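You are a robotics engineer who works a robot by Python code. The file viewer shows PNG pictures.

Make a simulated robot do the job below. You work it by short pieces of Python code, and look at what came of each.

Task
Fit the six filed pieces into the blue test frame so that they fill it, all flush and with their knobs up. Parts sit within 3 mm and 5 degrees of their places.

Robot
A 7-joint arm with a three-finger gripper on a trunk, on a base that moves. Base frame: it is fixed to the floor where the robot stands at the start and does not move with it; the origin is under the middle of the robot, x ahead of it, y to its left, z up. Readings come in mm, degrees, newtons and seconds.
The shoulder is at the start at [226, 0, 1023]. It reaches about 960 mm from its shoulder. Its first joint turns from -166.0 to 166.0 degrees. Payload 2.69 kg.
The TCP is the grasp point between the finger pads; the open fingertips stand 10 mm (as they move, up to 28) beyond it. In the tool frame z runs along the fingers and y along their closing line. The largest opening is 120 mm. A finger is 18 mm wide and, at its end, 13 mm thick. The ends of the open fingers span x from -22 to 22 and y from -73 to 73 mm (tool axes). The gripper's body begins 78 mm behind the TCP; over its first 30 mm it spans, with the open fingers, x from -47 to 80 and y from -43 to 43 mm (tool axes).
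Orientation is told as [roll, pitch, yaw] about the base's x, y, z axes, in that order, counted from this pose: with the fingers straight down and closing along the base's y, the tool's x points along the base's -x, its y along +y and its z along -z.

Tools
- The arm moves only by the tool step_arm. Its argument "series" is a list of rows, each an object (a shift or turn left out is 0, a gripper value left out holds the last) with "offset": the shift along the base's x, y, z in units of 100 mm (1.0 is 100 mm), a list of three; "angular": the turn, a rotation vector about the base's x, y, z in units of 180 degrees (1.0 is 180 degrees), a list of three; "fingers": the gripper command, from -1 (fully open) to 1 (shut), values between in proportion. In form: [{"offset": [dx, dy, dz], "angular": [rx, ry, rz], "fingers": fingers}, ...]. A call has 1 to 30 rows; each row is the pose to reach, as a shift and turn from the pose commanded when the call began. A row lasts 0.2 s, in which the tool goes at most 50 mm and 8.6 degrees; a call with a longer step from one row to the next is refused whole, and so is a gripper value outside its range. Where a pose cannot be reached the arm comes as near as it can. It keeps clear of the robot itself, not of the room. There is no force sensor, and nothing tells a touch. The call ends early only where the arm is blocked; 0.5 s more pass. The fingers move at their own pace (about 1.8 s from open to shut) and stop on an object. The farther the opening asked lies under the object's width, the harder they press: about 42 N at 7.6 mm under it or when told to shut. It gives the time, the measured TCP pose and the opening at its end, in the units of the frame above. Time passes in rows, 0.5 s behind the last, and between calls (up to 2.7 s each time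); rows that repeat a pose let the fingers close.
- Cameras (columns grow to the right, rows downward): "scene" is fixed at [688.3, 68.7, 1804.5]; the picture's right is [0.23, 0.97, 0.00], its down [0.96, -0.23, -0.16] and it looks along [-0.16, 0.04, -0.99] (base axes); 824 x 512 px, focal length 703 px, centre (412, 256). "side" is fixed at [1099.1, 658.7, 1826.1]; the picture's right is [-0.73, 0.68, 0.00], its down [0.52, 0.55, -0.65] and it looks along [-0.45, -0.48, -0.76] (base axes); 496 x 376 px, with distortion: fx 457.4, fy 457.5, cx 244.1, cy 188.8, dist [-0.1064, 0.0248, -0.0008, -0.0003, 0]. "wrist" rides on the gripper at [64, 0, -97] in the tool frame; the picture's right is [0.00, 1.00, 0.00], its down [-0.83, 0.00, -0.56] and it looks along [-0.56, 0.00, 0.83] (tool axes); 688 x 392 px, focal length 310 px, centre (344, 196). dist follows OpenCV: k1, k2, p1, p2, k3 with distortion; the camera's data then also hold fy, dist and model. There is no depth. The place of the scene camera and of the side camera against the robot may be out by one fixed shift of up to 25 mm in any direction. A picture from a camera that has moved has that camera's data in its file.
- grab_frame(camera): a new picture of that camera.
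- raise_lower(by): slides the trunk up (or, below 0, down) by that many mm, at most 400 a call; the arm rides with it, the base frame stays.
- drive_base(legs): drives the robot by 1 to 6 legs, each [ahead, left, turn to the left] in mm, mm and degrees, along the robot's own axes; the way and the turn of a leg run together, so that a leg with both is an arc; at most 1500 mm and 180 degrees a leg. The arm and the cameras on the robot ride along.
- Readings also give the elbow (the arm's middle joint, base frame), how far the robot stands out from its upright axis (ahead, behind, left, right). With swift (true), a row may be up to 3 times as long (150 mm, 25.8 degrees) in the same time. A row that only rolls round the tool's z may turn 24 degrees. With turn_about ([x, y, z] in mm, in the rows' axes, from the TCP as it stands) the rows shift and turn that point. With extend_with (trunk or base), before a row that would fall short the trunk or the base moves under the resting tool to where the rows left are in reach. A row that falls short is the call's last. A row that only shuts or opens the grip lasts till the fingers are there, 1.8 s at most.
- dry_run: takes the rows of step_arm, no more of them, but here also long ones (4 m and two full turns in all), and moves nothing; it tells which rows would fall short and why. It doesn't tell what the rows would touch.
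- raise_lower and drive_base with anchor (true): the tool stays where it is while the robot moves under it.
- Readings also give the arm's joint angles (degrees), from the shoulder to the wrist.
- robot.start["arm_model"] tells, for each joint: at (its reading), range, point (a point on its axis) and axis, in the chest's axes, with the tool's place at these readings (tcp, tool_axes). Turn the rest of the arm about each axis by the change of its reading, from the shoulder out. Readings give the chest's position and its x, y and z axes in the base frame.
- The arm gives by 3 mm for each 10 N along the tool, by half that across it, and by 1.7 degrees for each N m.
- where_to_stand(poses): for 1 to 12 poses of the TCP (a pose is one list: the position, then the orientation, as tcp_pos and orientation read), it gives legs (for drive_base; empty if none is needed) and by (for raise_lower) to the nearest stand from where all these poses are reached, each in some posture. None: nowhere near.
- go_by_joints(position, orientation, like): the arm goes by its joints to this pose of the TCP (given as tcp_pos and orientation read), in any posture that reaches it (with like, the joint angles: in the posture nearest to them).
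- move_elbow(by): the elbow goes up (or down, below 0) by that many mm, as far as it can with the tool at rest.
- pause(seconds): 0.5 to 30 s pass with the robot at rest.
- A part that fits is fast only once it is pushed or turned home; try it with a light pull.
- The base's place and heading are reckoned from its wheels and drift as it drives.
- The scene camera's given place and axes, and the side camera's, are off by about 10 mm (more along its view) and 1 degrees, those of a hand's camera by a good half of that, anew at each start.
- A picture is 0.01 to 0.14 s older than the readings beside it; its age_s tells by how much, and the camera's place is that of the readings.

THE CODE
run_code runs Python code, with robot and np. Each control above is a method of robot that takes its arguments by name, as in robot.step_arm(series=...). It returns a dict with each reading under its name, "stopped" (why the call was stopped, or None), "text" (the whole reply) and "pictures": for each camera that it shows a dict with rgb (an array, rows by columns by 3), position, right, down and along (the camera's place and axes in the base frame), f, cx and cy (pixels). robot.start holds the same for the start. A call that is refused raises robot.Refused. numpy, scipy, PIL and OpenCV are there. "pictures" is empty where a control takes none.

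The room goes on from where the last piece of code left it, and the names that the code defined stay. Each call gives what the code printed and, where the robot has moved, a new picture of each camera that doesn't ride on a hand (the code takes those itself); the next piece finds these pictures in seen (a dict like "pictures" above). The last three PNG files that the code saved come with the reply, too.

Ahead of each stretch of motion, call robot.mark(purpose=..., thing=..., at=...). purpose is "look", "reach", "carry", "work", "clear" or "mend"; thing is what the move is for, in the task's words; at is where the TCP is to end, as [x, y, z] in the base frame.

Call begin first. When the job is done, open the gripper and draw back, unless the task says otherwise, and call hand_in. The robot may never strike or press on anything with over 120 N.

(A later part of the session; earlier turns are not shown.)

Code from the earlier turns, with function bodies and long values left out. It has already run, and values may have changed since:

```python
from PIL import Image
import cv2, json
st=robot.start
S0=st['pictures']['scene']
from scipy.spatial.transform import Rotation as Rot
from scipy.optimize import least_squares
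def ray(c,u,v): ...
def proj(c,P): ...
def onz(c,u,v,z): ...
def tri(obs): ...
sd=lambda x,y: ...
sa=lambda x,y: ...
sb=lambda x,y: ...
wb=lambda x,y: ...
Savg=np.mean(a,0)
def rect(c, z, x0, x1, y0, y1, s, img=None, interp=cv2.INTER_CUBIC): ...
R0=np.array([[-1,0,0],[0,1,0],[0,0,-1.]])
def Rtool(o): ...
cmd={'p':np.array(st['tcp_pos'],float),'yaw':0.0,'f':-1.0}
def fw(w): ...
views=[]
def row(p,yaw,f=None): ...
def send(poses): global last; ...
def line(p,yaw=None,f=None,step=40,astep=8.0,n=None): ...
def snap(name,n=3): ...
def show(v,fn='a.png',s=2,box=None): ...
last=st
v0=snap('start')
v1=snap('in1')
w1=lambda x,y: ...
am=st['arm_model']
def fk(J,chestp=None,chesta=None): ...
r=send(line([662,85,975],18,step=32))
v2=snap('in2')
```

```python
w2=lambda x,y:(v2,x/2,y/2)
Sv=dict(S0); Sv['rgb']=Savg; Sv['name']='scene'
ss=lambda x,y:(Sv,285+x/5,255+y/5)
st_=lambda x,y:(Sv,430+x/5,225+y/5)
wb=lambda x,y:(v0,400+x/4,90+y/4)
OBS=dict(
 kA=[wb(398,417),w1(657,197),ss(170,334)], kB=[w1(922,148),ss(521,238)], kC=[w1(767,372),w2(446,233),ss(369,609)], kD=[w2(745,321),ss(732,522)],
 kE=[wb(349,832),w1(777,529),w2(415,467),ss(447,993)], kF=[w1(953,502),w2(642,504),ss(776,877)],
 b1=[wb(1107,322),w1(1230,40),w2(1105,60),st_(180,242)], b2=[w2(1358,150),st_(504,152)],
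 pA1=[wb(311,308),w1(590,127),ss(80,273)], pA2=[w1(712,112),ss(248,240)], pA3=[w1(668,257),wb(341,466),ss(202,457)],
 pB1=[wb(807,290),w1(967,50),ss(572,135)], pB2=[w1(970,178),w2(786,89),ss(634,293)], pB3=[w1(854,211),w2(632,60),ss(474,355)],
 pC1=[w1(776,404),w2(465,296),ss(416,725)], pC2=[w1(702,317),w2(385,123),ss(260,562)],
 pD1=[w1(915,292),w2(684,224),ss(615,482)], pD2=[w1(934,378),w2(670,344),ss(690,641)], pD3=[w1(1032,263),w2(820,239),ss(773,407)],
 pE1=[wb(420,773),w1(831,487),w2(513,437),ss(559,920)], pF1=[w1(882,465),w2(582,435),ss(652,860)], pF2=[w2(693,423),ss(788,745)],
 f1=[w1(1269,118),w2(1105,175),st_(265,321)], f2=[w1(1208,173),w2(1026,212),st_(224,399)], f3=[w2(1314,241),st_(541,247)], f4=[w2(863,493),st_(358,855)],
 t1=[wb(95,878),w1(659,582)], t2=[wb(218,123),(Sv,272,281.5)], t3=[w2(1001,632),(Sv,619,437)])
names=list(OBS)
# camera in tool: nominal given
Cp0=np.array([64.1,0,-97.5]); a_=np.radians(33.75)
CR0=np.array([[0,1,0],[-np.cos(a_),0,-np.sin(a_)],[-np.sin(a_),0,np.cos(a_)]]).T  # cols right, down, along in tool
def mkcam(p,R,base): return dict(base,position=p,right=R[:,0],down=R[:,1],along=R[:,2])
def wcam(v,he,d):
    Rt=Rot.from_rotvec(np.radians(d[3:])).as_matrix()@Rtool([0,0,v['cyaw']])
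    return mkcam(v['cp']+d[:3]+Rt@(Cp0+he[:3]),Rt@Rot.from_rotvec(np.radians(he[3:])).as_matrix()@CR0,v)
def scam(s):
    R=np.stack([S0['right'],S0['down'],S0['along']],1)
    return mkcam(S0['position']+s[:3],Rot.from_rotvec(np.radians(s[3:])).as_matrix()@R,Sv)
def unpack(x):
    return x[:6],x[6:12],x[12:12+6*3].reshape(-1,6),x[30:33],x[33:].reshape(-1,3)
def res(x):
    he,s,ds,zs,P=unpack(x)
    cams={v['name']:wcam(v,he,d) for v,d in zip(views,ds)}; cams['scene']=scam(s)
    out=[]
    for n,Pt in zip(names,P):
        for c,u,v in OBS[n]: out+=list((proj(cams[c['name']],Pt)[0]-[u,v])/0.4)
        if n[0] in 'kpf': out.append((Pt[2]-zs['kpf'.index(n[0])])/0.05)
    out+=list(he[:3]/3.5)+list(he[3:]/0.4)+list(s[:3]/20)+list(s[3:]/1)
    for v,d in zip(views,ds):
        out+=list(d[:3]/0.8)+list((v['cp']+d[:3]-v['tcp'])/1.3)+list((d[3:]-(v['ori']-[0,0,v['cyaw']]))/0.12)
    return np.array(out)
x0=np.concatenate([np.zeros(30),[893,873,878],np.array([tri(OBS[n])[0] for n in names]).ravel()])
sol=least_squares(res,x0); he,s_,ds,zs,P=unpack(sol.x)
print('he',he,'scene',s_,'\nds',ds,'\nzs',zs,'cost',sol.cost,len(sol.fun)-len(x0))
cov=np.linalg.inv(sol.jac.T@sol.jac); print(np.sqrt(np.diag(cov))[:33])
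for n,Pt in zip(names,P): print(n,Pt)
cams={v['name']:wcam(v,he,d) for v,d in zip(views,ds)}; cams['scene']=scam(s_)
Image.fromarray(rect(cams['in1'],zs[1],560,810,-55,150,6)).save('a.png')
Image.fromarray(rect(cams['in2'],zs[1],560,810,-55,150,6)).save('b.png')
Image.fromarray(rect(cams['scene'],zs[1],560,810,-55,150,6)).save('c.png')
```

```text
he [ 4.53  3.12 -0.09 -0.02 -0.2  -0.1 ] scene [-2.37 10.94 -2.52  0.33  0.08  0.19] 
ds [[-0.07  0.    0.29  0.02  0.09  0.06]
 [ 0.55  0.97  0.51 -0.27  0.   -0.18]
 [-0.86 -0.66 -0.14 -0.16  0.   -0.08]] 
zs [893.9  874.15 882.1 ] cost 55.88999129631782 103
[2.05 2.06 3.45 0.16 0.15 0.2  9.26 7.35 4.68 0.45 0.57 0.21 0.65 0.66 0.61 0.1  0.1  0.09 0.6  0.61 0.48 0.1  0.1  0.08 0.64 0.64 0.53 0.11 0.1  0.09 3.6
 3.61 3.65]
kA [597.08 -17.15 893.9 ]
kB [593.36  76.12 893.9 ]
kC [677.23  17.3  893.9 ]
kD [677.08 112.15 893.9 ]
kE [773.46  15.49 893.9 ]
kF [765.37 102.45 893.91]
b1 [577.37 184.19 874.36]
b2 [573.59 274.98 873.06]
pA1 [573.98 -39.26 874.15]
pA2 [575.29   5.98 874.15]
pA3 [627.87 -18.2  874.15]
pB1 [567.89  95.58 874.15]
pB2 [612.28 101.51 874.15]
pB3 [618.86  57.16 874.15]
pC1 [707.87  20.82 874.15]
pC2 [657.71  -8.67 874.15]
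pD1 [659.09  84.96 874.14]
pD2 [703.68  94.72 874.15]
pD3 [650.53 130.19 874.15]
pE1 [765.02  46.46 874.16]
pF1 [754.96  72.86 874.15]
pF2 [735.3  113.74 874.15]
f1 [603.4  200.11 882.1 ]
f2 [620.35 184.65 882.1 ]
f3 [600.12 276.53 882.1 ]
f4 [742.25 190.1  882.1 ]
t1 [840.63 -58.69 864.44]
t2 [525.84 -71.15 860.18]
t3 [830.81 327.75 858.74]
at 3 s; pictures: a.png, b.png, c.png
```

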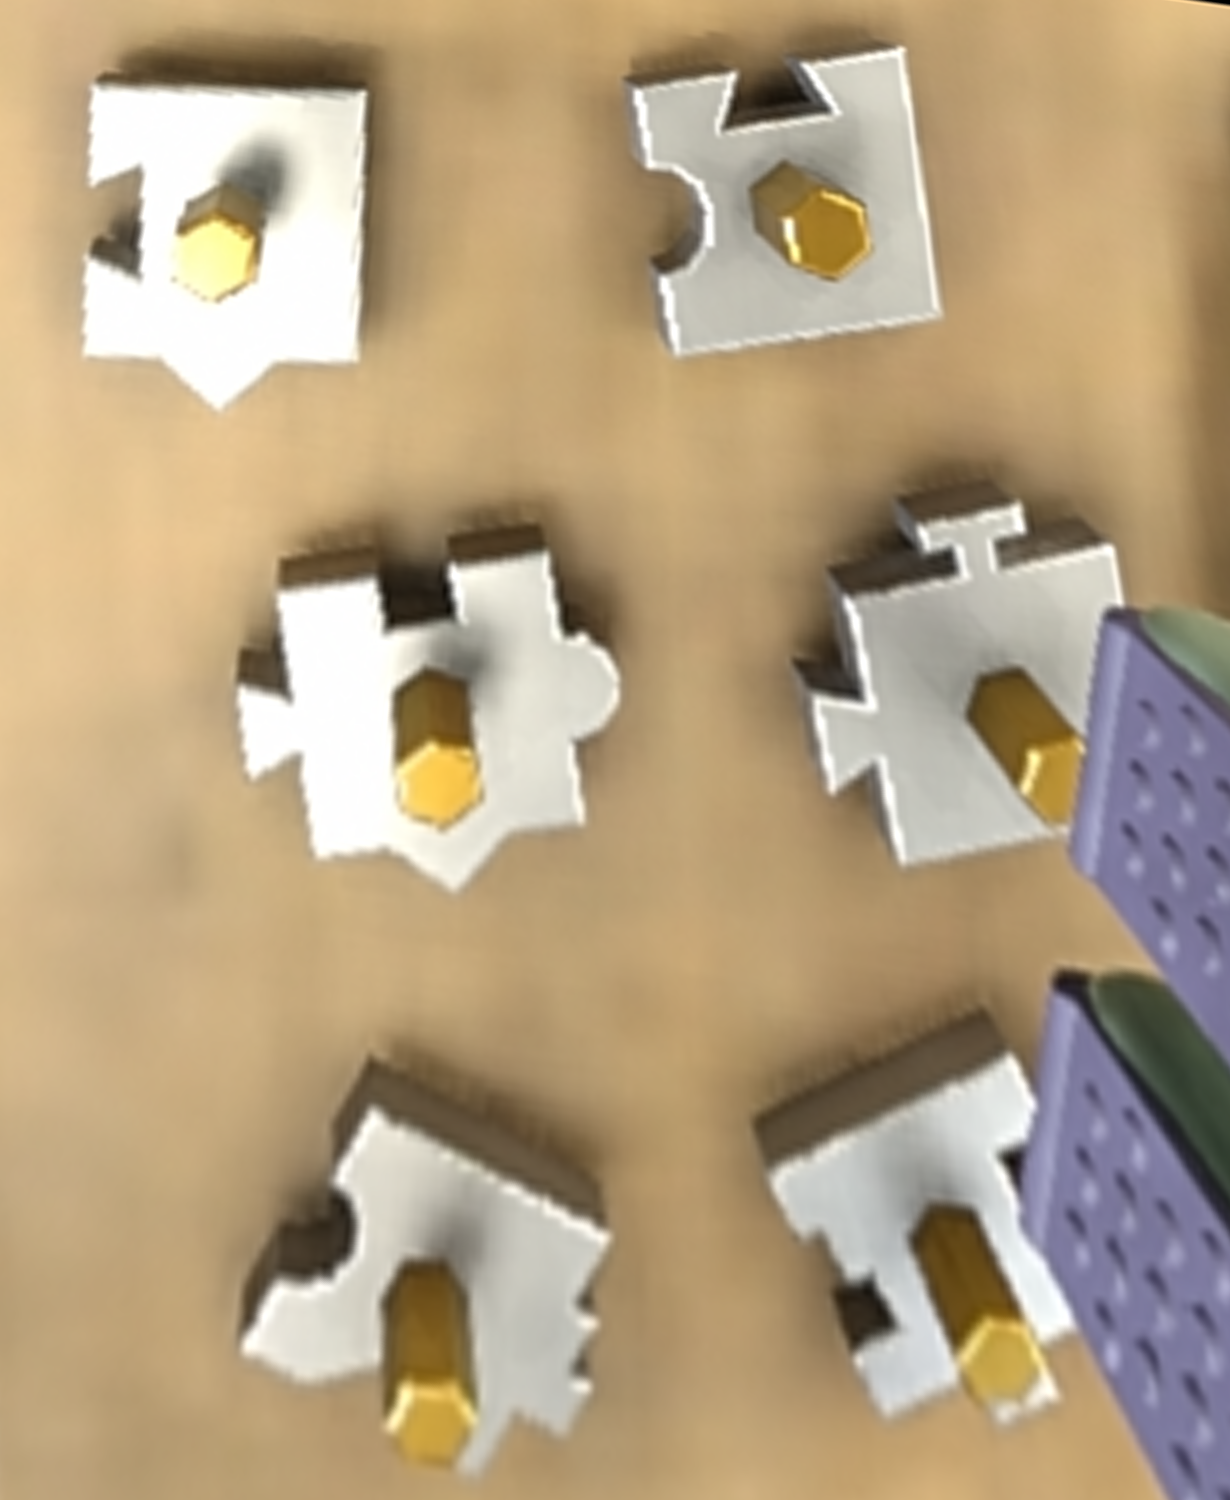

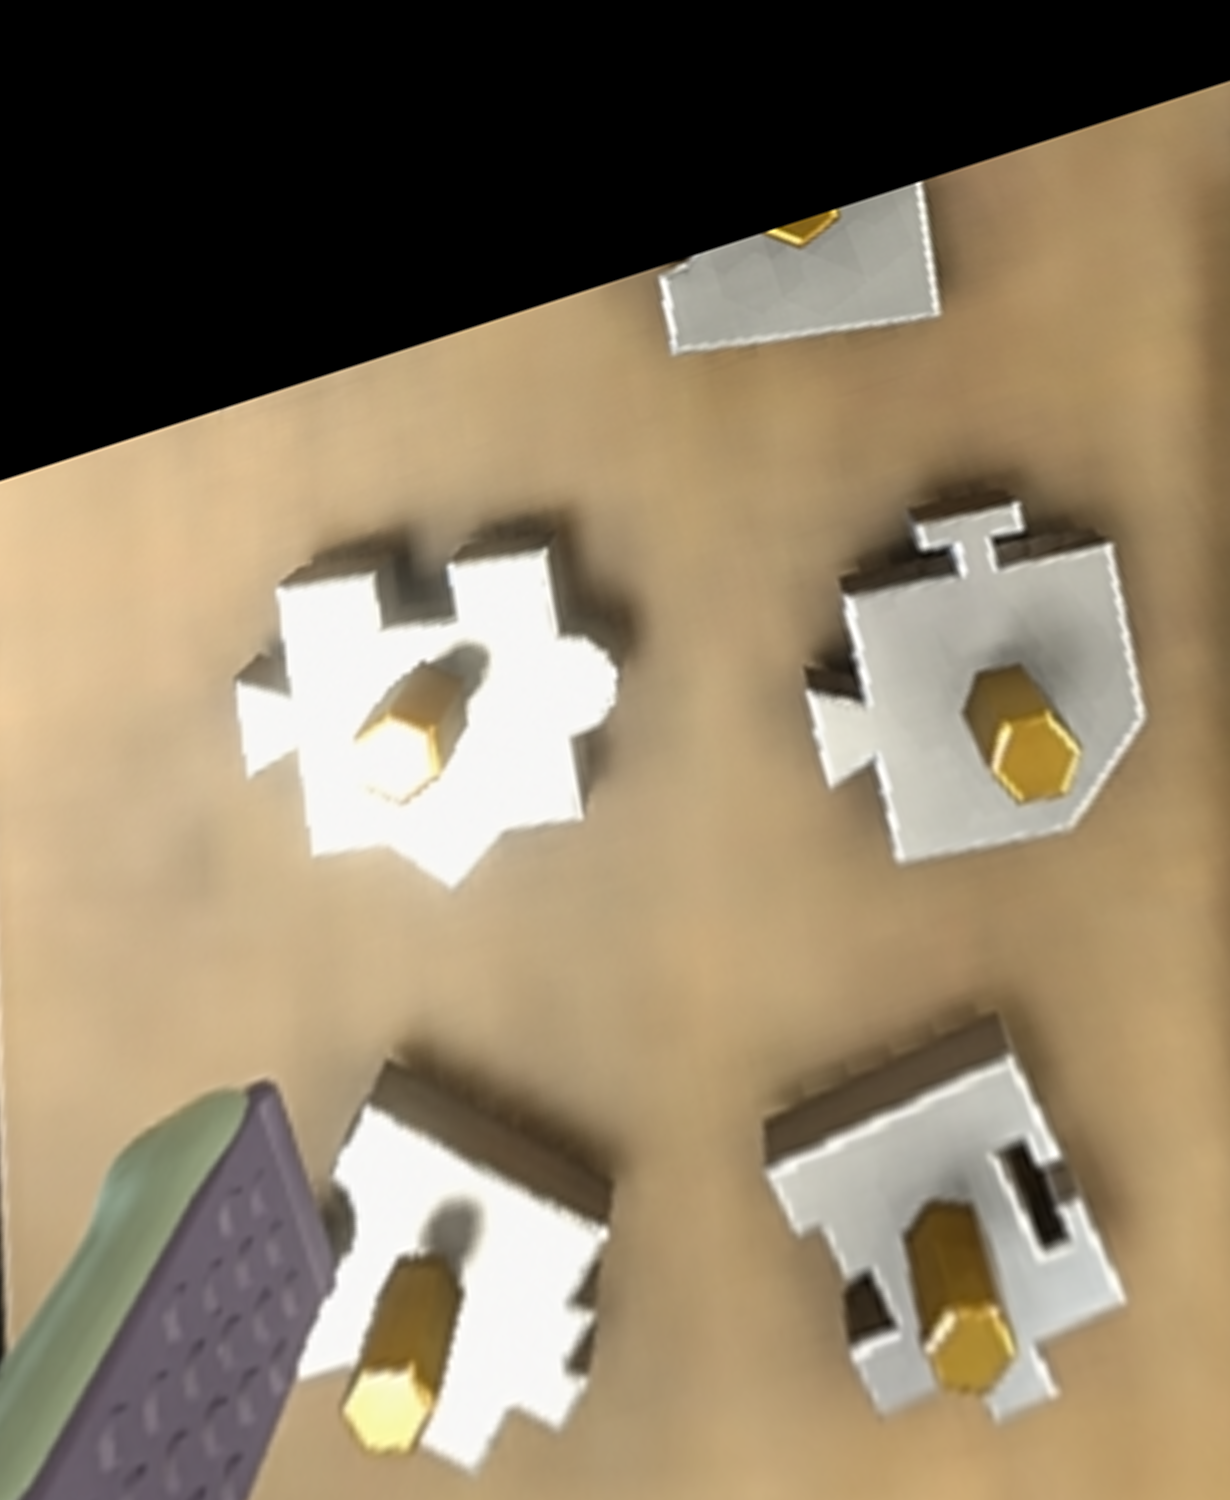

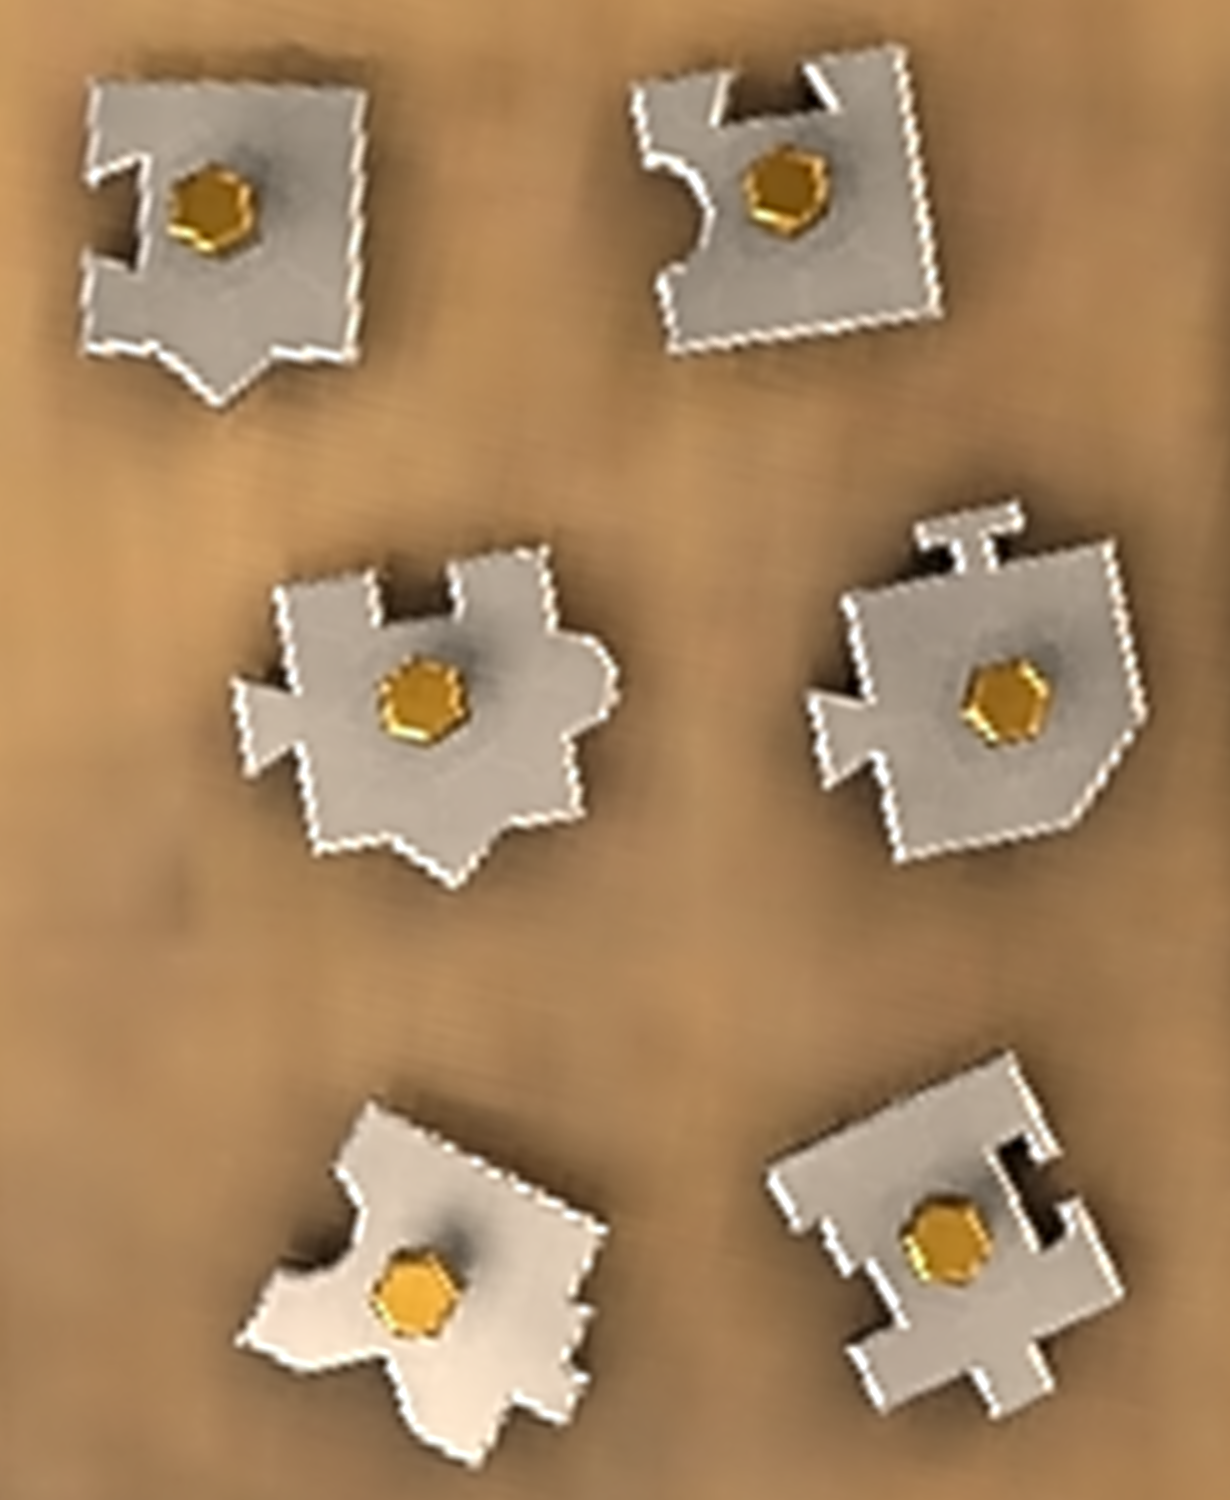

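```python
raw=dict(
A=[(92,85),(366,91),(358,361),(275,361),(219,410),(160,358),(84,355),(88,260),(139,280),(142,165),(90,185)],
B=[(634,88),(737,75),(722,133),(838,116),(808,64),(904,48),(941,317),(674,356),(662,275),(708,213),(645,165)],
C=[(278,591),(376,577),(384,630),(457,622),(450,565),(548,551),(558,638),(618,682),(572,738),(583,822),(505,832),(455,889),(388,846),(315,857),(301,750),(250,778),(238,682),(293,698)],
D=[(844,597),(960,575),(954,545),(918,552),(912,522),(1018,501),(1024,531),(990,539),(997,570),(1113,543),(1146,716),(1073,829),(898,862),(877,755),(829,787),(810,692),(866,706)],
E=[(372,1103),(608,1228),(573,1300),(597,1312),(567,1368),(592,1382),(567,1425),(513,1398),(476,1468),(407,1432),(385,1360),(305,1373),(238,1338),(277,1272),(350,1245),(333,1168)],
F=[(768,1174),(1011,1054),(1058,1154),(1035,1165),(1022,1137),(994,1151),(1041,1249),(1069,1236),(1058,1212),(1082,1200),(1126,1298),(1030,1345),(1056,1393),(997,1421),(973,1372),(883,1414),(850,1349),(900,1324),(869,1264),(845,1275),(820,1222),(797,1232)])
PT=dict(zip(names,P))
ang0=dict(A=90-1.5,B=-90+8.2,C=-90+8,D=-180+11.2,E=-90-28,F=-90+26)
def R2(a): a=np.radians(a); return np.array([[np.cos(a),-np.sin(a)],[np.sin(a),np.cos(a)]])
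for k in raw:
    q=np.array([(560+b/6,-55+a/6) for a,b in raw[k]]); l=(q-PT['k'+k][:2])@R2(ang0[k])
    print(k,np.round(l,1).tolist())
a1=rect(cams['in2'],zs[2],570,780,160,305,5); a2=rect(cams['scene'],zs[2],570,780,160,305,5)
Image.fromarray(np.hstack([a1,a2])).save('a.png')
```

```text
A [[-23.1, 22.3], [22.6, 22.5], [22.4, -22.5], [8.6, -22.9], [-0.5, -31.3], [-10.6, -22.9], [-23.3, -22.7], [-23.0, -6.9], [-14.4, -10.0], [-14.4, 9.2], [-23.0, 5.6]]
B [[22.5, -22.1], [5.2, -21.8], [9.1, -12.6], [-10.5, -12.7], [-6.7, -22.0], [-23.0, -22.3], [-22.7, 22.9], [22.3, 23.0], [22.4, 9.4], [13.3, 0.2], [22.5, -9.2]]
C [[23.1, -22.2], [6.6, -22.2], [6.5, -13.3], [-5.7, -12.9], [-5.9, -22.5], [-22.4, -22.5], [-22.0, -7.9], [-30.9, 0.7], [-22.0, 8.9], [-21.9, 23.0], [-8.8, 22.9], [0.8, 31.1], [10.9, 22.5], [23.2, 22.6], [23.0, 4.6], [32.1, 8.0], [31.8, -8.1], [23.1, -4.2]]
D [[22.4, 22.6], [22.2, 2.9], [27.3, 2.9], [27.4, 9.0], [32.5, 9.0], [32.5, -9.0], [27.4, -9.0], [27.1, -3.2], [21.9, -3.3], [22.5, -23.2], [-6.8, -23.0], [-23.0, -7.4], [-22.7, 22.3], [-4.5, 22.3], [-8.2, 31.2], [8.0, 31.2], [3.9, 22.5]]
E [[21.4, -22.2], [-23.1, -22.2], [-23.6, -8.9], [-28.1, -9.0], [-28.0, 1.6], [-32.8, 1.7], [-32.5, 10.0], [-22.4, 10.2], [-22.5, 23.4], [-9.5, 23.5], [-0.6, 14.6], [10.1, 22.8], [22.7, 22.9], [22.2, 10.1], [13.5, 0.4], [22.1, -9.6]]
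F [[22.2, -21.6], [-23.0, -21.9], [-22.7, -3.4], [-18.4, -3.5], [-18.5, -8.6], [-13.3, -8.6], [-13.2, 9.6], [-18.3, 9.6], [-18.5, 5.2], [-22.9, 5.2], [-22.4, 23.1], [-4.5, 23.1], [-4.9, 32.2], [6.0, 32.1], [6.0, 23.0], [22.5, 22.7], [22.7, 10.6], [13.4, 10.5], [13.7, -0.8], [18.1, -0.9], [17.9, -10.6], [22.1, -10.8]]
at 3 s; pictures: a.png
```

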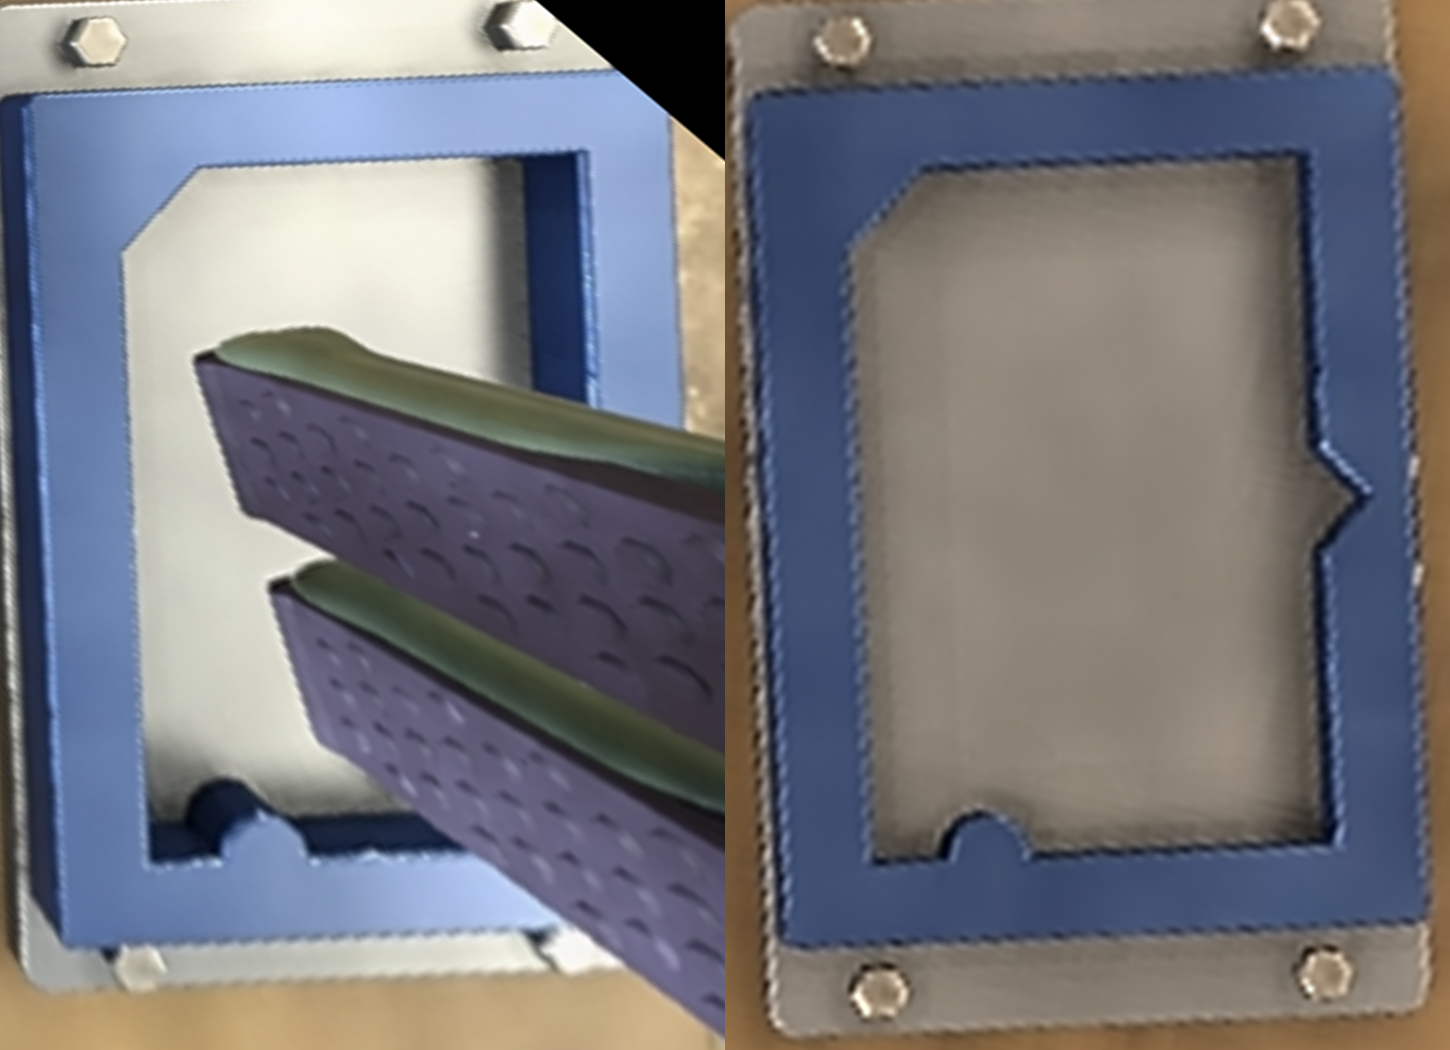

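```python
show(v1,'a.png',10,(150,160,220,230)); show(v1,'b.png',10,(470,130,560,250))
```

```text
at 3 s; pictures: a.png, b.png
```

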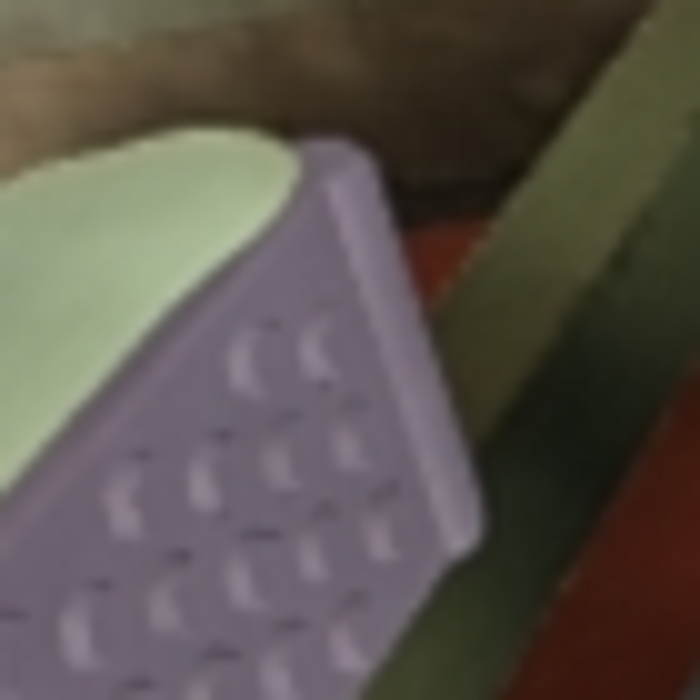

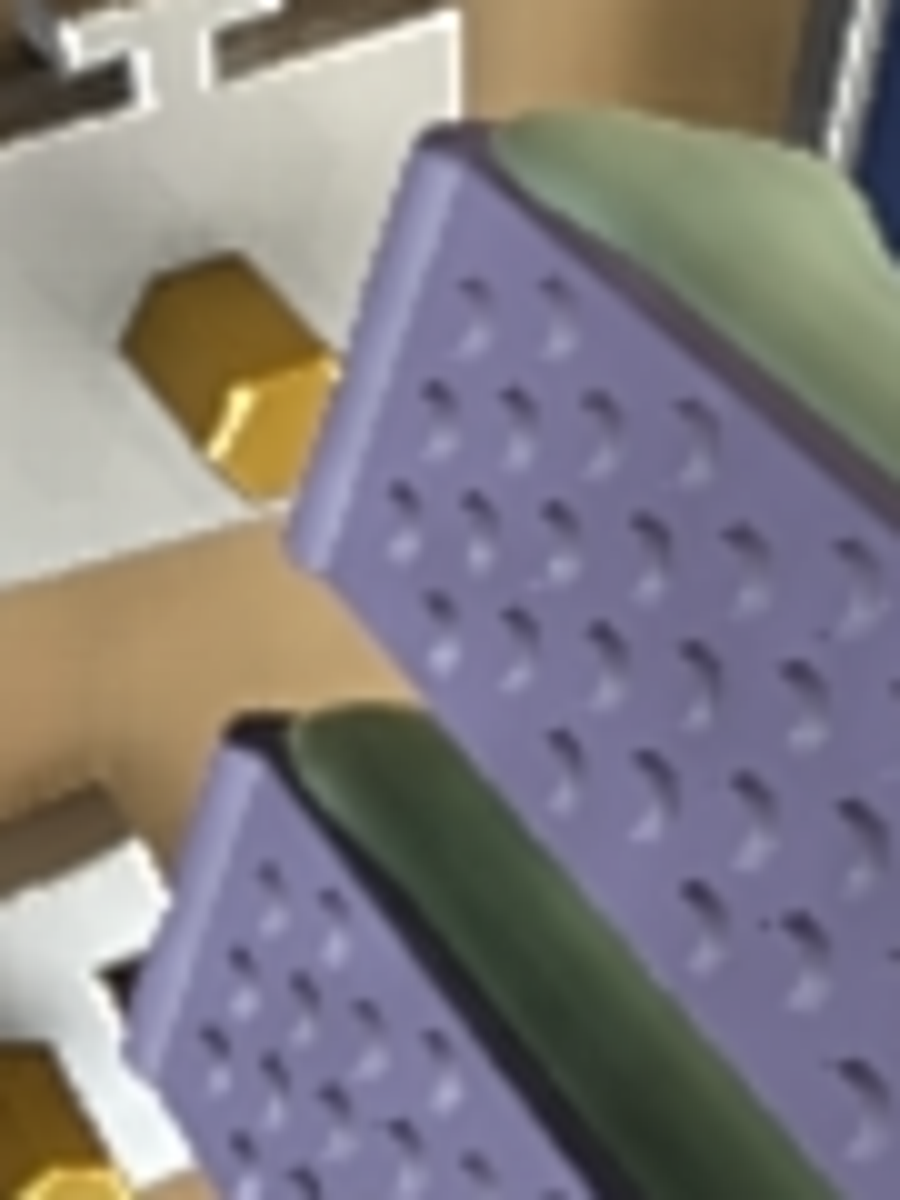

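```python
def toolcam(he): return mkcam(Cp0+he[:3],Rot.from_rotvec(np.radians(he[3:])).as_matrix()@CR0,dict(f=v1['f'],cx=344.,cy=196.))
fo=np.array([(183.2,177.8),(195.2,215.5),(515.5,146.3),(502.3,187.0),(496.3,205.7),(485.6,238)])
def rf(x):
    a,c=x[6:8]
    Pt=np.array([(a,-60,9),(-a,-60,9),(c+a,60,9),(c-a,60,9),(-c+a,60,9),(-c-a,60,9)])
    return np.concatenate([((proj(toolcam(x[:6]),Pt)-fo)/0.3).ravel(),(x[3:6]-he[3:])/0.2])
sf=least_squares(rf,np.r_[he,8,13]); print(sf.x,sf.fun)
```

```text
[ 2.84 -0.31  6.85 -0.14  0.04  0.07  8.51 12.74] [-0.39  1.91  0.43 -2.04  1.46 -0.66 -0.32  1.17 -0.45 -0.69 -0.94  0.21 -0.61  1.19  0.88]
at 3 s; pictures: none, as the robot has not moved
```

```python
def res2(x):
    he=x[:6]; a,c=8.5,12.75
    Pt=np.array([(a,-60,9),(-a,-60,9),(c+a,60,9),(c-a,60,9),(-c+a,60,9),(-c-a,60,9)])
    return np.concatenate([res(x),((proj(toolcam(he),Pt)-fo)/0.5).ravel()])
sol=least_squares(res2,sol.x); he,s_,ds,zs,P=unpack(sol.x); PT=dict(zip(names,P))
print('he',he,'scene',s_,'\nds',ds,'\nzs',zs,'cost',sol.cost)
for n in names:
    if n[0] in 'kft': print(n,PT[n])
kD=PT['kD']
r=send(line([kD[0],kD[1],935],41.2,f=fw(30),n=6))
v3=snap('aboveD'); show(v3)
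```

```text
he [ 3.11 -0.18  7.01 -0.09 -0.11  0.09] scene [ 0.9   7.35 -7.92  0.36  0.16 -0.01] 
ds [[-0.4   0.01  0.29  0.03  0.09  0.09]
 [ 1.17  1.24  0.5  -0.26 -0.04 -0.18]
 [-1.15 -0.93 -0.12 -0.18 -0.   -0.08]] 
zs [886.11 866.36 874.52] cost 62.77747332164355
kA [598.55 -20.28 886.11]
kB [595.15  73.28 886.11]
kC [679.05  13.99 886.11]
kD [679.25 109.14 886.11]
kE [775.42  11.87 886.1 ]
kF [767.69  99.07 886.11]
f1 [605.63 197.6  874.52]
f2 [622.56 182.02 874.52]
f3 [602.61 274.27 874.53]
f4 [744.71 186.96 874.52]
t1 [842.28 -62.65 856.49]
t2 [526.94 -74.15 852.54]
t3 [834.04 324.75 850.83]
cmd [679.25 109.14 935.  ] 41.2 | meas [678.3, 110.1, 934.0] [0.0, 0.1, 41.3] w 29.8 stopped None t 4.8 J [-68.9, 104.0, 78.4, 106.4, 73.1, 96.9, 98.7]
at 5 s; pictures: scene, side, a.png
```

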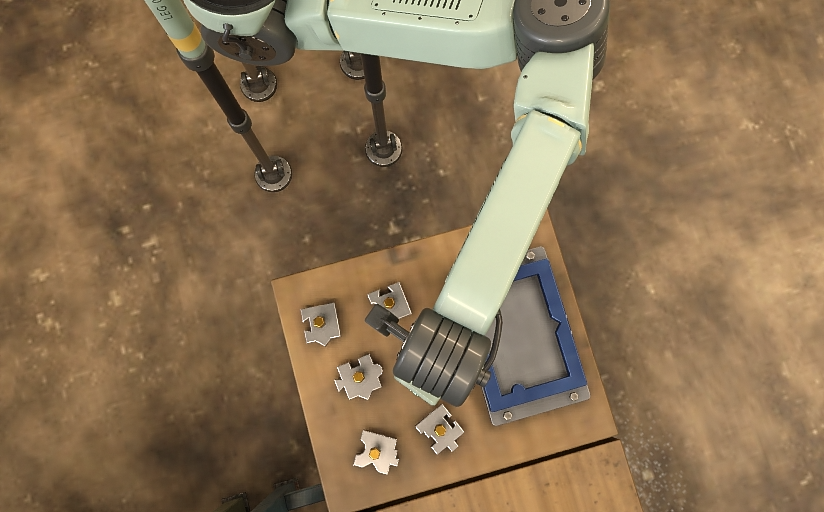

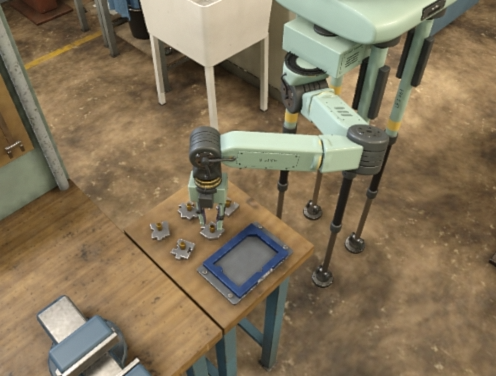

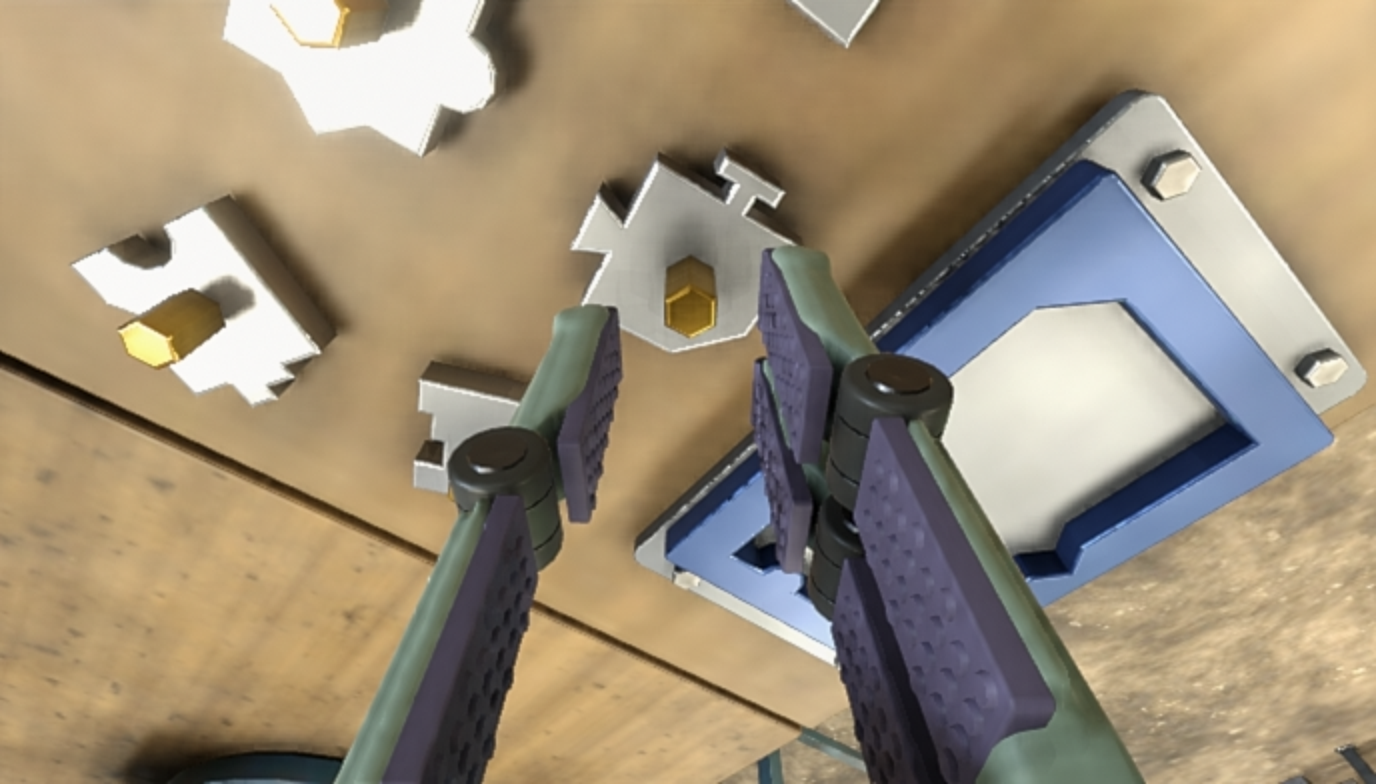

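```python
show(v3,'a.png',8,(275,110,425,230))
L=46.0
def joint(kind,q):
    # profile along an edge: list of (s,depth), s increasing
    if kind=='dove': n,h,d=q['dn'],q['dh'],q['dd']; return [(-n,0),(-h,d),(h,d),(n,0)]
    if kind=='T': n,h,d1,d=q['tn'],q['th'],q['t1'],q['td']; return [(-n,0),(-n,d1),(-h,d1),(-h,d),(h,d),(h,d1),(n,d1),(n,0)]
    if kind=='sq': h,d=q['sh'],q['sd']; return [(-h,0),(-h,d),(h,d),(h,0)]
    if kind=='V': return [(-q['vh'],0),(0,q['vd']),(q['vh'],0)]
    if kind=='step': h=q['ph']; return [(-h,0),(-h,q['p1']),(q['pm'],q['p1']),(q['pm'],q['pd']),(h,q['pd']),(h,0)]
    if kind=='round': return [(-q['rh']*np.cos(t),q['rd']*np.sin(t)) for t in np.linspace(0,np.pi,9)]
Q0=dict(L=46.,g=0.5,gf=0.5,dn=5.0,dh=9.0,dd=9.3,tn=3.7,th=9.3,t1=4.5,td=9.5,sh=5.8,sd=9.3,vh=10.,vd=9.2,ph=10.,pm=0.5,p1=4.7,pd=9.5,rh=8.7,rd=9.2,ch=15.8,fo=16.0)
def offset(Pg,d):
    # CCW polygon, d>0 outward (mitre)
    Pg=np.array(Pg,float); e=np.roll(Pg,-1,0)-Pg; e/=np.linalg.norm(e,axis=1,keepdims=True)
    n=np.stack([e[:,1],-e[:,0]],1); m=np.roll(n,1,0)
    return Pg+d*(n+m)/(1+(n*m).sum(1))[:,None]
def side(name,kind,sg,q,h=None,c=0):
    # CCW traversal: -y side (x up), +x side (y up), +y side (x down), -x side (y down); sg=+1 tab, -1 notch
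    h=q['L']/2 if h is None else h
    pr=joint(kind,q)
    if name=='-y': return [(c+s,-h-sg*d) for s,d in pr]
    if name=='+x': return [(h+sg*d,c+s) for s,d in pr]
    if name=='+y': return [(c+s,h+sg*d) for s,d in pr[::-1]]
    if name=='-x': return [(-h-sg*d,c+s) for s,d in pr[::-1]]
SPEC=dict(D={'+x':('T',1),'+y':('dove',1)},F={'-x':('T',-1),'+y':('sq',1),'+x':('step',-1)},E={'-x':('step',1),'+y':('V',-1),'+x':('round',-1)},
 B={'-y':('dove',-1),'+x':('round',-1)},C={'-y':('sq',-1),'-x':('round',1),'+y':('V',1),'+x':('dove',1)},A={'-y':('V',1),'-x':('dove',-1)})
CELL=dict(D=(-1,-.5),F=(0,-.5),E=(1,-.5),B=(-1,.5),C=(0,.5),A=(1,.5))
def outline(k,q):
    h=q['L']/2
    if k=='frame':
        X,Y=3*h,2*h
        pts=[(-X,-Y+q['ch']),(-X+q['ch'],-Y),(X,-Y)]+side('+x','round',-1,q,X,-h)+[(X,Y)]+side('+y','V',1,q,Y,0)+[(-X,Y)]
        return offset(pts,q['gf'])
    pts=[]
    for nm,cn in (('-y',(-h,-h)),('+x',(h,-h)),('+y',(h,h)),('-x',(-h,h))):
        if k=='D' and nm=='-y': pts+=[(-h,-h+q['ch']),(-h+q['ch'],-h)]
        else: pts.append(cn)
        if nm in SPEC[k]: pts+=side(nm,*SPEC[k][nm],q)
    return offset(pts,-q['g'])
im=np.full((900,700,3),255,np.uint8)
def dr(Pg,c): cv2.polylines(im,[np.int32(np.round((Pg[:,::-1]*6+[350,450])*16))],True,c,1,cv2.LINE_AA,4)
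dr(outline('frame',Q0),(0,0,255))
for k in SPEC: dr(outline(k,Q0)+np.array(CELL[k])*46,(0,0,0))
Image.fromarray(im).save('b.png')
```

```text
at 5 s; pictures: a.png, b.png
```

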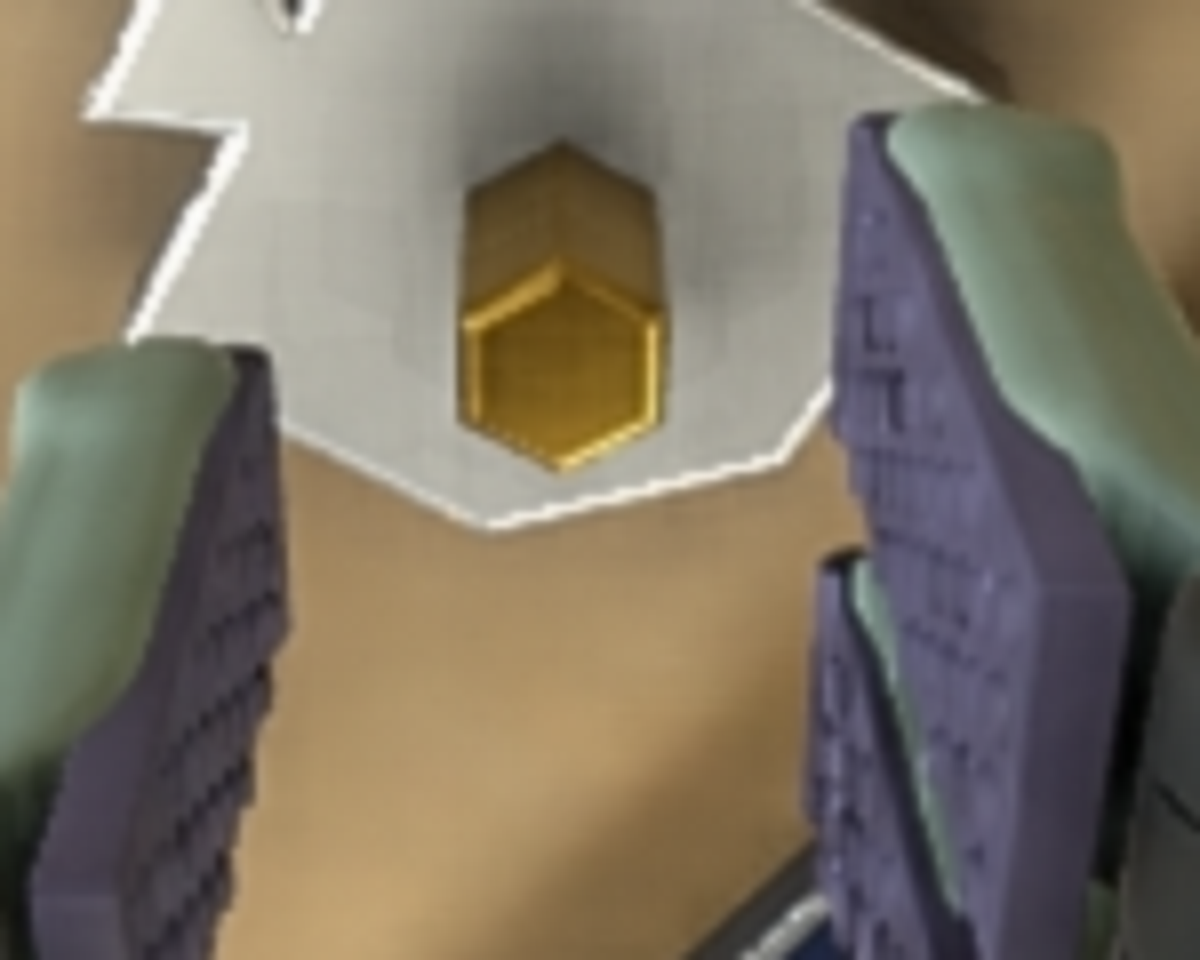

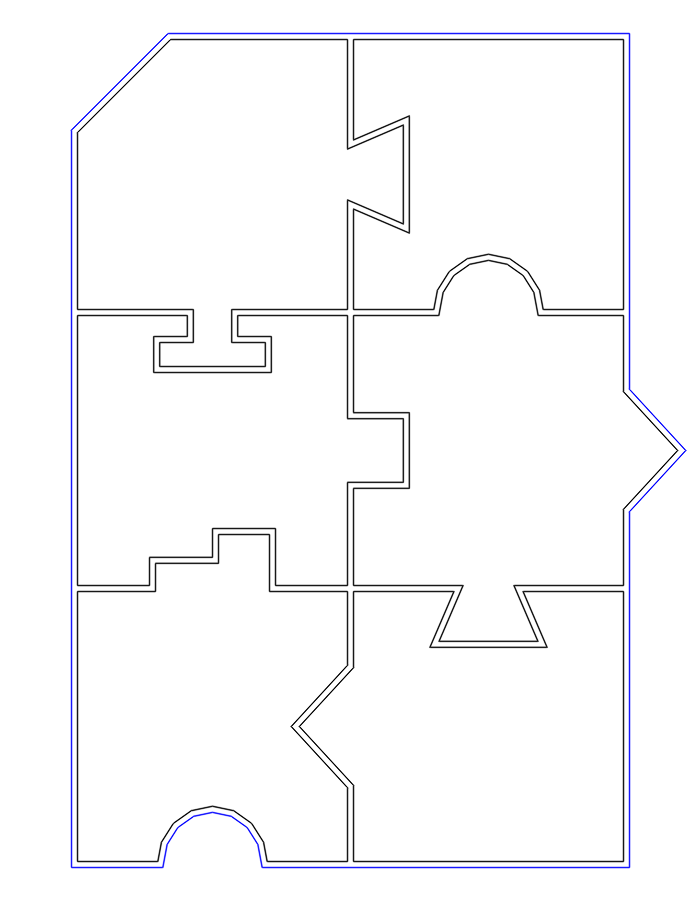

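```python
from scipy.ndimage import map_coordinates, gaussian_filter
from scipy.sparse import lil_matrix
HEX=np.array([[np.cos(t),np.sin(t)] for t in np.radians(30+60*np.arange(6))])/np.cos(np.radians(30))  # AF=2, flats normal to x
def inpoly(Pg,pts):
    x,y=pts[:,0,None],pts[:,1,None]; a=Pg; b=np.roll(Pg,-1,0)
    c=((a[:,1]>y)!=(b[:,1]>y))&(x<(b[:,0]-a[:,0])*(y-a[:,1])/(b[:,1]-a[:,1]+1e-12)+a[:,0])
    return c.sum(1)%2==1
def fingermask(v):
    m=np.zeros((392,688),np.uint8)
    if v['name']=='scene': return np.zeros((512,824),np.uint8)
    w=v['w']
    if w>100:
        Ls=[[(0,270),(70,252),(140,188),(150,172),(190,171),(202,215),(135,312),(140,392),(0,392)],[(512,139),(556,141),(565,160),(635,210),(688,210),(688,392),(535,392),(540,335),(479,236),(490,199),(503,196),(496,186)]]
    elif w>26:
        Ls=[[(275,152),(311,150),(314,192),(297,264),(283,275),(268,300),(248,392),(160,392),(226,256),(221,232),(232,214),(254,210),(274,170)],[(379,121),(416,123),(420,143),(440,174),(470,180),(479,198),(474,222),(565,392),(422,392),(414,315),(402,290),(385,285),(373,215),(374,178),(381,176),(376,165)]]
    else: Ls=FM_CLOSED(w)
    for l in Ls: cv2.fillPoly(m,[np.int32(l)],1)
    return cv2.dilate(m,np.ones((5,5),np.uint8))
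def polys(k,q):
    if k=='frame':
        X,Y=1.5*q['L']+q['fo'],q['L']+q['fo']
        return dict(inner=outline('frame',q),outer=np.array([(-X,-Y),(X,-Y),(X,Y),(-X,Y)]))
    return dict(top=outline(k,q),knob=HEX*q['ka']/2)
def mksamples(Pg,sp,marg):
    I=[];T=[]
    e=np.linalg.norm(np.roll(Pg,-1,0)-Pg,axis=1)
    for i,l in enumerate(e):
        n=max(1,int((l-2*marg)/sp)+1)
        ts=[.5] if n==1 else np.linspace(marg/l,1-marg/l,n)
        I+=[i]*len(ts); T+=list(ts)
    return np.array(I),np.array(T)
def lpts(Pg,I,T):
    e=np.roll(Pg,-1,0)-Pg; u=e/np.linalg.norm(e,axis=1,keepdims=True)
    return Pg[I]+e[I]*T[:,None],u[I]
def M4(x,y,z,a,rx=0,ry=0):
    M=np.eye(4); M[:3,:3]=Rot.from_rotvec(np.radians([rx,ry,0])).as_matrix()@Rot.from_rotvec([0,0,np.radians(a)]).as_matrix(); M[:3,3]=[x,y,z]; return M
def tw(M,xy,z): return np.c_[xy,np.broadcast_to(z,len(xy))]@M[:3,:3].T+M[:3,3]
def occluded(Pw,cpos,objs,q,eps=0.8):
    occ=np.zeros(len(Pw),bool)
    for k,M in objs.items():
        Pl=(Pw-M[:3,3])@M[:3,:3]; cl=(cpos-M[:3,3])@M[:3,:3]; pg=polys(k,q)
        def at(z):
            t=(z-Pl[:,2])/(cl[2]-Pl[:,2]); return Pl[:,:2]+(cl[:2]-Pl[:,:2])*t[:,None], z>Pl[:,2]+eps
        if k=='frame':
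            xy,ok=at(0.); occ|=ok&inpoly(pg['outer'],xy)&~inpoly(offset(pg['inner'],-0.7),xy)
        else:
            big=offset(pg['top'],0.7)
            xy,ok=at(0.); occ|=ok&inpoly(big,xy)
            for z in (-q['tk'],-q['tk']*.66,-q['tk']/3):
                xy,ok=at(z); occ|=(z>Pl[:,2]+3.5)&inpoly(big,xy)
            for z in np.linspace(2,q['kh'],6):
                xy,ok=at(z); occ|=ok&(np.linalg.norm(xy,axis=1)<q['ka']*.577+1.0)
    return occ
def zof(part,q): return dict(top=-0.3,knob=q['kh']-0.5,inner=-0.2,outer=-0.2,bot=-q['tk'])[part]
def gray(v):
    if 'g' not in v: v['g']=gaussian_filter(v['rgb']@np.array([.3,.55,.15]),0.5); v['mask']=fingermask(v)
    return v['g']
def measure(v,cam,objs,q,rng=3.0,which=None,sp=1.6):
    G=gray(v); out=[]; H,W=G.shape
    for k,M in objs.items():
        if which and k not in which: continue
        pg=polys(k,q)
        for part in (['inner','outer'] if k=='frame' else ['top','knob']):
            Pg=pg[part]; I,T=mksamples(Pg,sp*(1.5 if k=='frame' else 1),4.0 if part=='outer' else 1.4)
            xy,u=lpts(Pg,I,T); z=zof(part,q); n2=np.stack([u[:,1],-u[:,0]],1)*(-1 if part=='inner' else 1)
            Pw=tw(M,xy,z); dep=(Pw-cam['position'])@cam['along']
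            uv=proj(cam,Pw); tt=proj(cam,tw(M,xy+u*.1,z))-uv; nn=proj(cam,tw(M,xy+n2*.1,z))-uv
            tt/=np.linalg.norm(tt,axis=1,keepdims=True); n=np.stack([tt[:,1],-tt[:,0]],1); n*=np.sign((n*nn).sum(1))[:,None]
            ok=(dep>20)&(uv[:,0]>4)&(uv[:,0]<W-4)&(uv[:,1]>4)&(uv[:,1]<H-4)
            ok[ok]&=v['mask'][uv[ok,1].astype(int),uv[ok,0].astype(int)]==0
            if not ok.any(): continue
            ok&=~occluded(Pw,cam['position'],objs,q)
            facing=((cam['position']-Pw)*(np.c_[n2,np.zeros(len(n2))]@M[:3,:3].T)).sum(1)/np.linalg.norm(cam['position']-Pw,axis=1)
            s=np.arange(-rng-1,rng+1.01,0.2)
            pr=0
            for dt in (-1,0,1):
                pp=uv[:,None,:]+n[:,None,:]*s[None,:,None]+tt[:,None,:]*dt
                pr=pr+map_coordinates(G,[pp[...,1]-.5,pp[...,0]-.5],order=1,mode='nearest')/3
            g=-(pr[:,5:]-pr[:,:-5]); sm=(s[5:]+s[:-5])/2   # positive: darker outward
            if part=='knob': g=np.where(facing[:,None]>0.05,g,np.abs(g))
            elif k=='frame':
                if v.get('filled'): g=np.abs(g)
                else: g=np.where(facing[:,None]>0.06,g,-g if part=='inner' else np.abs(g))
            sc_=g*np.exp(-sm**2/(2*(rng*.8)**2)); j=np.argmax(sc_,1); gm=g[np.arange(len(j)),j]
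            w=np.clip(g-0.6*gm[:,None],0,None)*(np.abs(sm[None,:]-sm[j][:,None])<1.1)
            d=(w*sm).sum(1)/(w.sum(1)+1e-9)
            ok&=(gm>7)&(j>0)&(j<len(sm)-1)
            if ok.any(): out.append(dict(k=k,part=part,I=I[ok],T=T[ok],uv=(uv+n*d[:,None])[ok],n=n[ok],g=gm[ok],facing=facing[ok]))
    return out
def eres(ms,cam,objs,q,pgs=None,bias=0.):
    o=[]
    for m in ms:
        pg=pgs[m['k']] if pgs else polys(m['k'],q)
        xy,_=lpts(pg[m['part']],m['I'],m['T'])
        r=((m['uv']-proj(cam,tw(objs[m['k']],xy,zof(m['part'],q))))*m['n']).sum(1)
        if m['part']=='top': r=r-bias
        o.append(r)
    return o
def overlay(v,cam,objs,q,ms=None,fn='a.png',s=3,box=None,extra=None):
    H,W=v['rgb'].shape[:2]; box=box or (0,0,W,H)
    im=cv2.resize(np.clip(v['rgb'],0,255).astype(np.uint8)[box[1]:box[3],box[0]:box[2]],None,fx=s,fy=s,interpolation=cv2.INTER_CUBIC)
    f=lambda uv:np.int32(np.clip(np.round(((uv-box[:2])*s-.5)*16),-1e6,1e6))
    for k,M in objs.items():
        for part,Pg in polys(k,q).items():
            Pw=tw(M,Pg,zof(part,q))
            if ((Pw-cam['position'])@cam['along']).min()>10: cv2.polylines(im,[f(proj(cam,Pw))],True,(255,0,0),1,cv2.LINE_AA,4)
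    for k,M in (extra or {}).items(): cv2.polylines(im,[f(proj(cam,tw(M,outline(k,q),-0.3)))],True,(0,255,255),1,cv2.LINE_AA,4)
    for m in ms or []:
        for uv in f(m['uv']): cv2.circle(im,tuple(int(a) for a in uv),20,(0,200,0),-1,cv2.LINE_AA,4)
    Image.fromarray(im).save(fn)
Q=dict(Q0,ka=13.,kh=20.,tk=10.)
POS={k:np.array([PT['k'+k][0],PT['k'+k][1],ang0[k]-0.2]) for k in SPEC}
fa=np.degrees(np.arctan2(-(PT['f3'][0]-PT['f1'][0]),PT['f3'][1]-PT['f1'][1])); fc=(PT['f3']+PT['f4'])/2
POS['frame']=np.array([fc[0],fc[1],fa]); ZP,ZF=zs[1],zs[2]; print(POS)
def mkobjs(POS,ZP,ZF): return {k:M4(p[0],p[1],ZF if k=='frame' else ZP,p[2]) for k,p in POS.items()}
DS={v['name']:d for v,d in zip(views,ds)}; DS['aboveD']=np.zeros(6)
objs=mkobjs(POS,ZP,ZF); cam=wcam(v3,he,DS['aboveD'])
ms=measure(v3,cam,objs,Q,4); overlay(v3,cam,objs,Q,ms,s=2)
```

```text
{'D': array([ 679.25,  109.14, -169.  ]), 'F': array([767.69,  99.07, -64.2 ]), 'E': array([ 775.42,   11.87, -118.2 ]), 'B': array([595.15,  73.28, -82.  ]), 'C': array([679.05,  13.99, -82.2 ]), 'A': array([598.55, -20.28,  88.3 ]), 'frame': array([673.66, 230.61,   2.25])}
at 5 s; pictures: a.png
```

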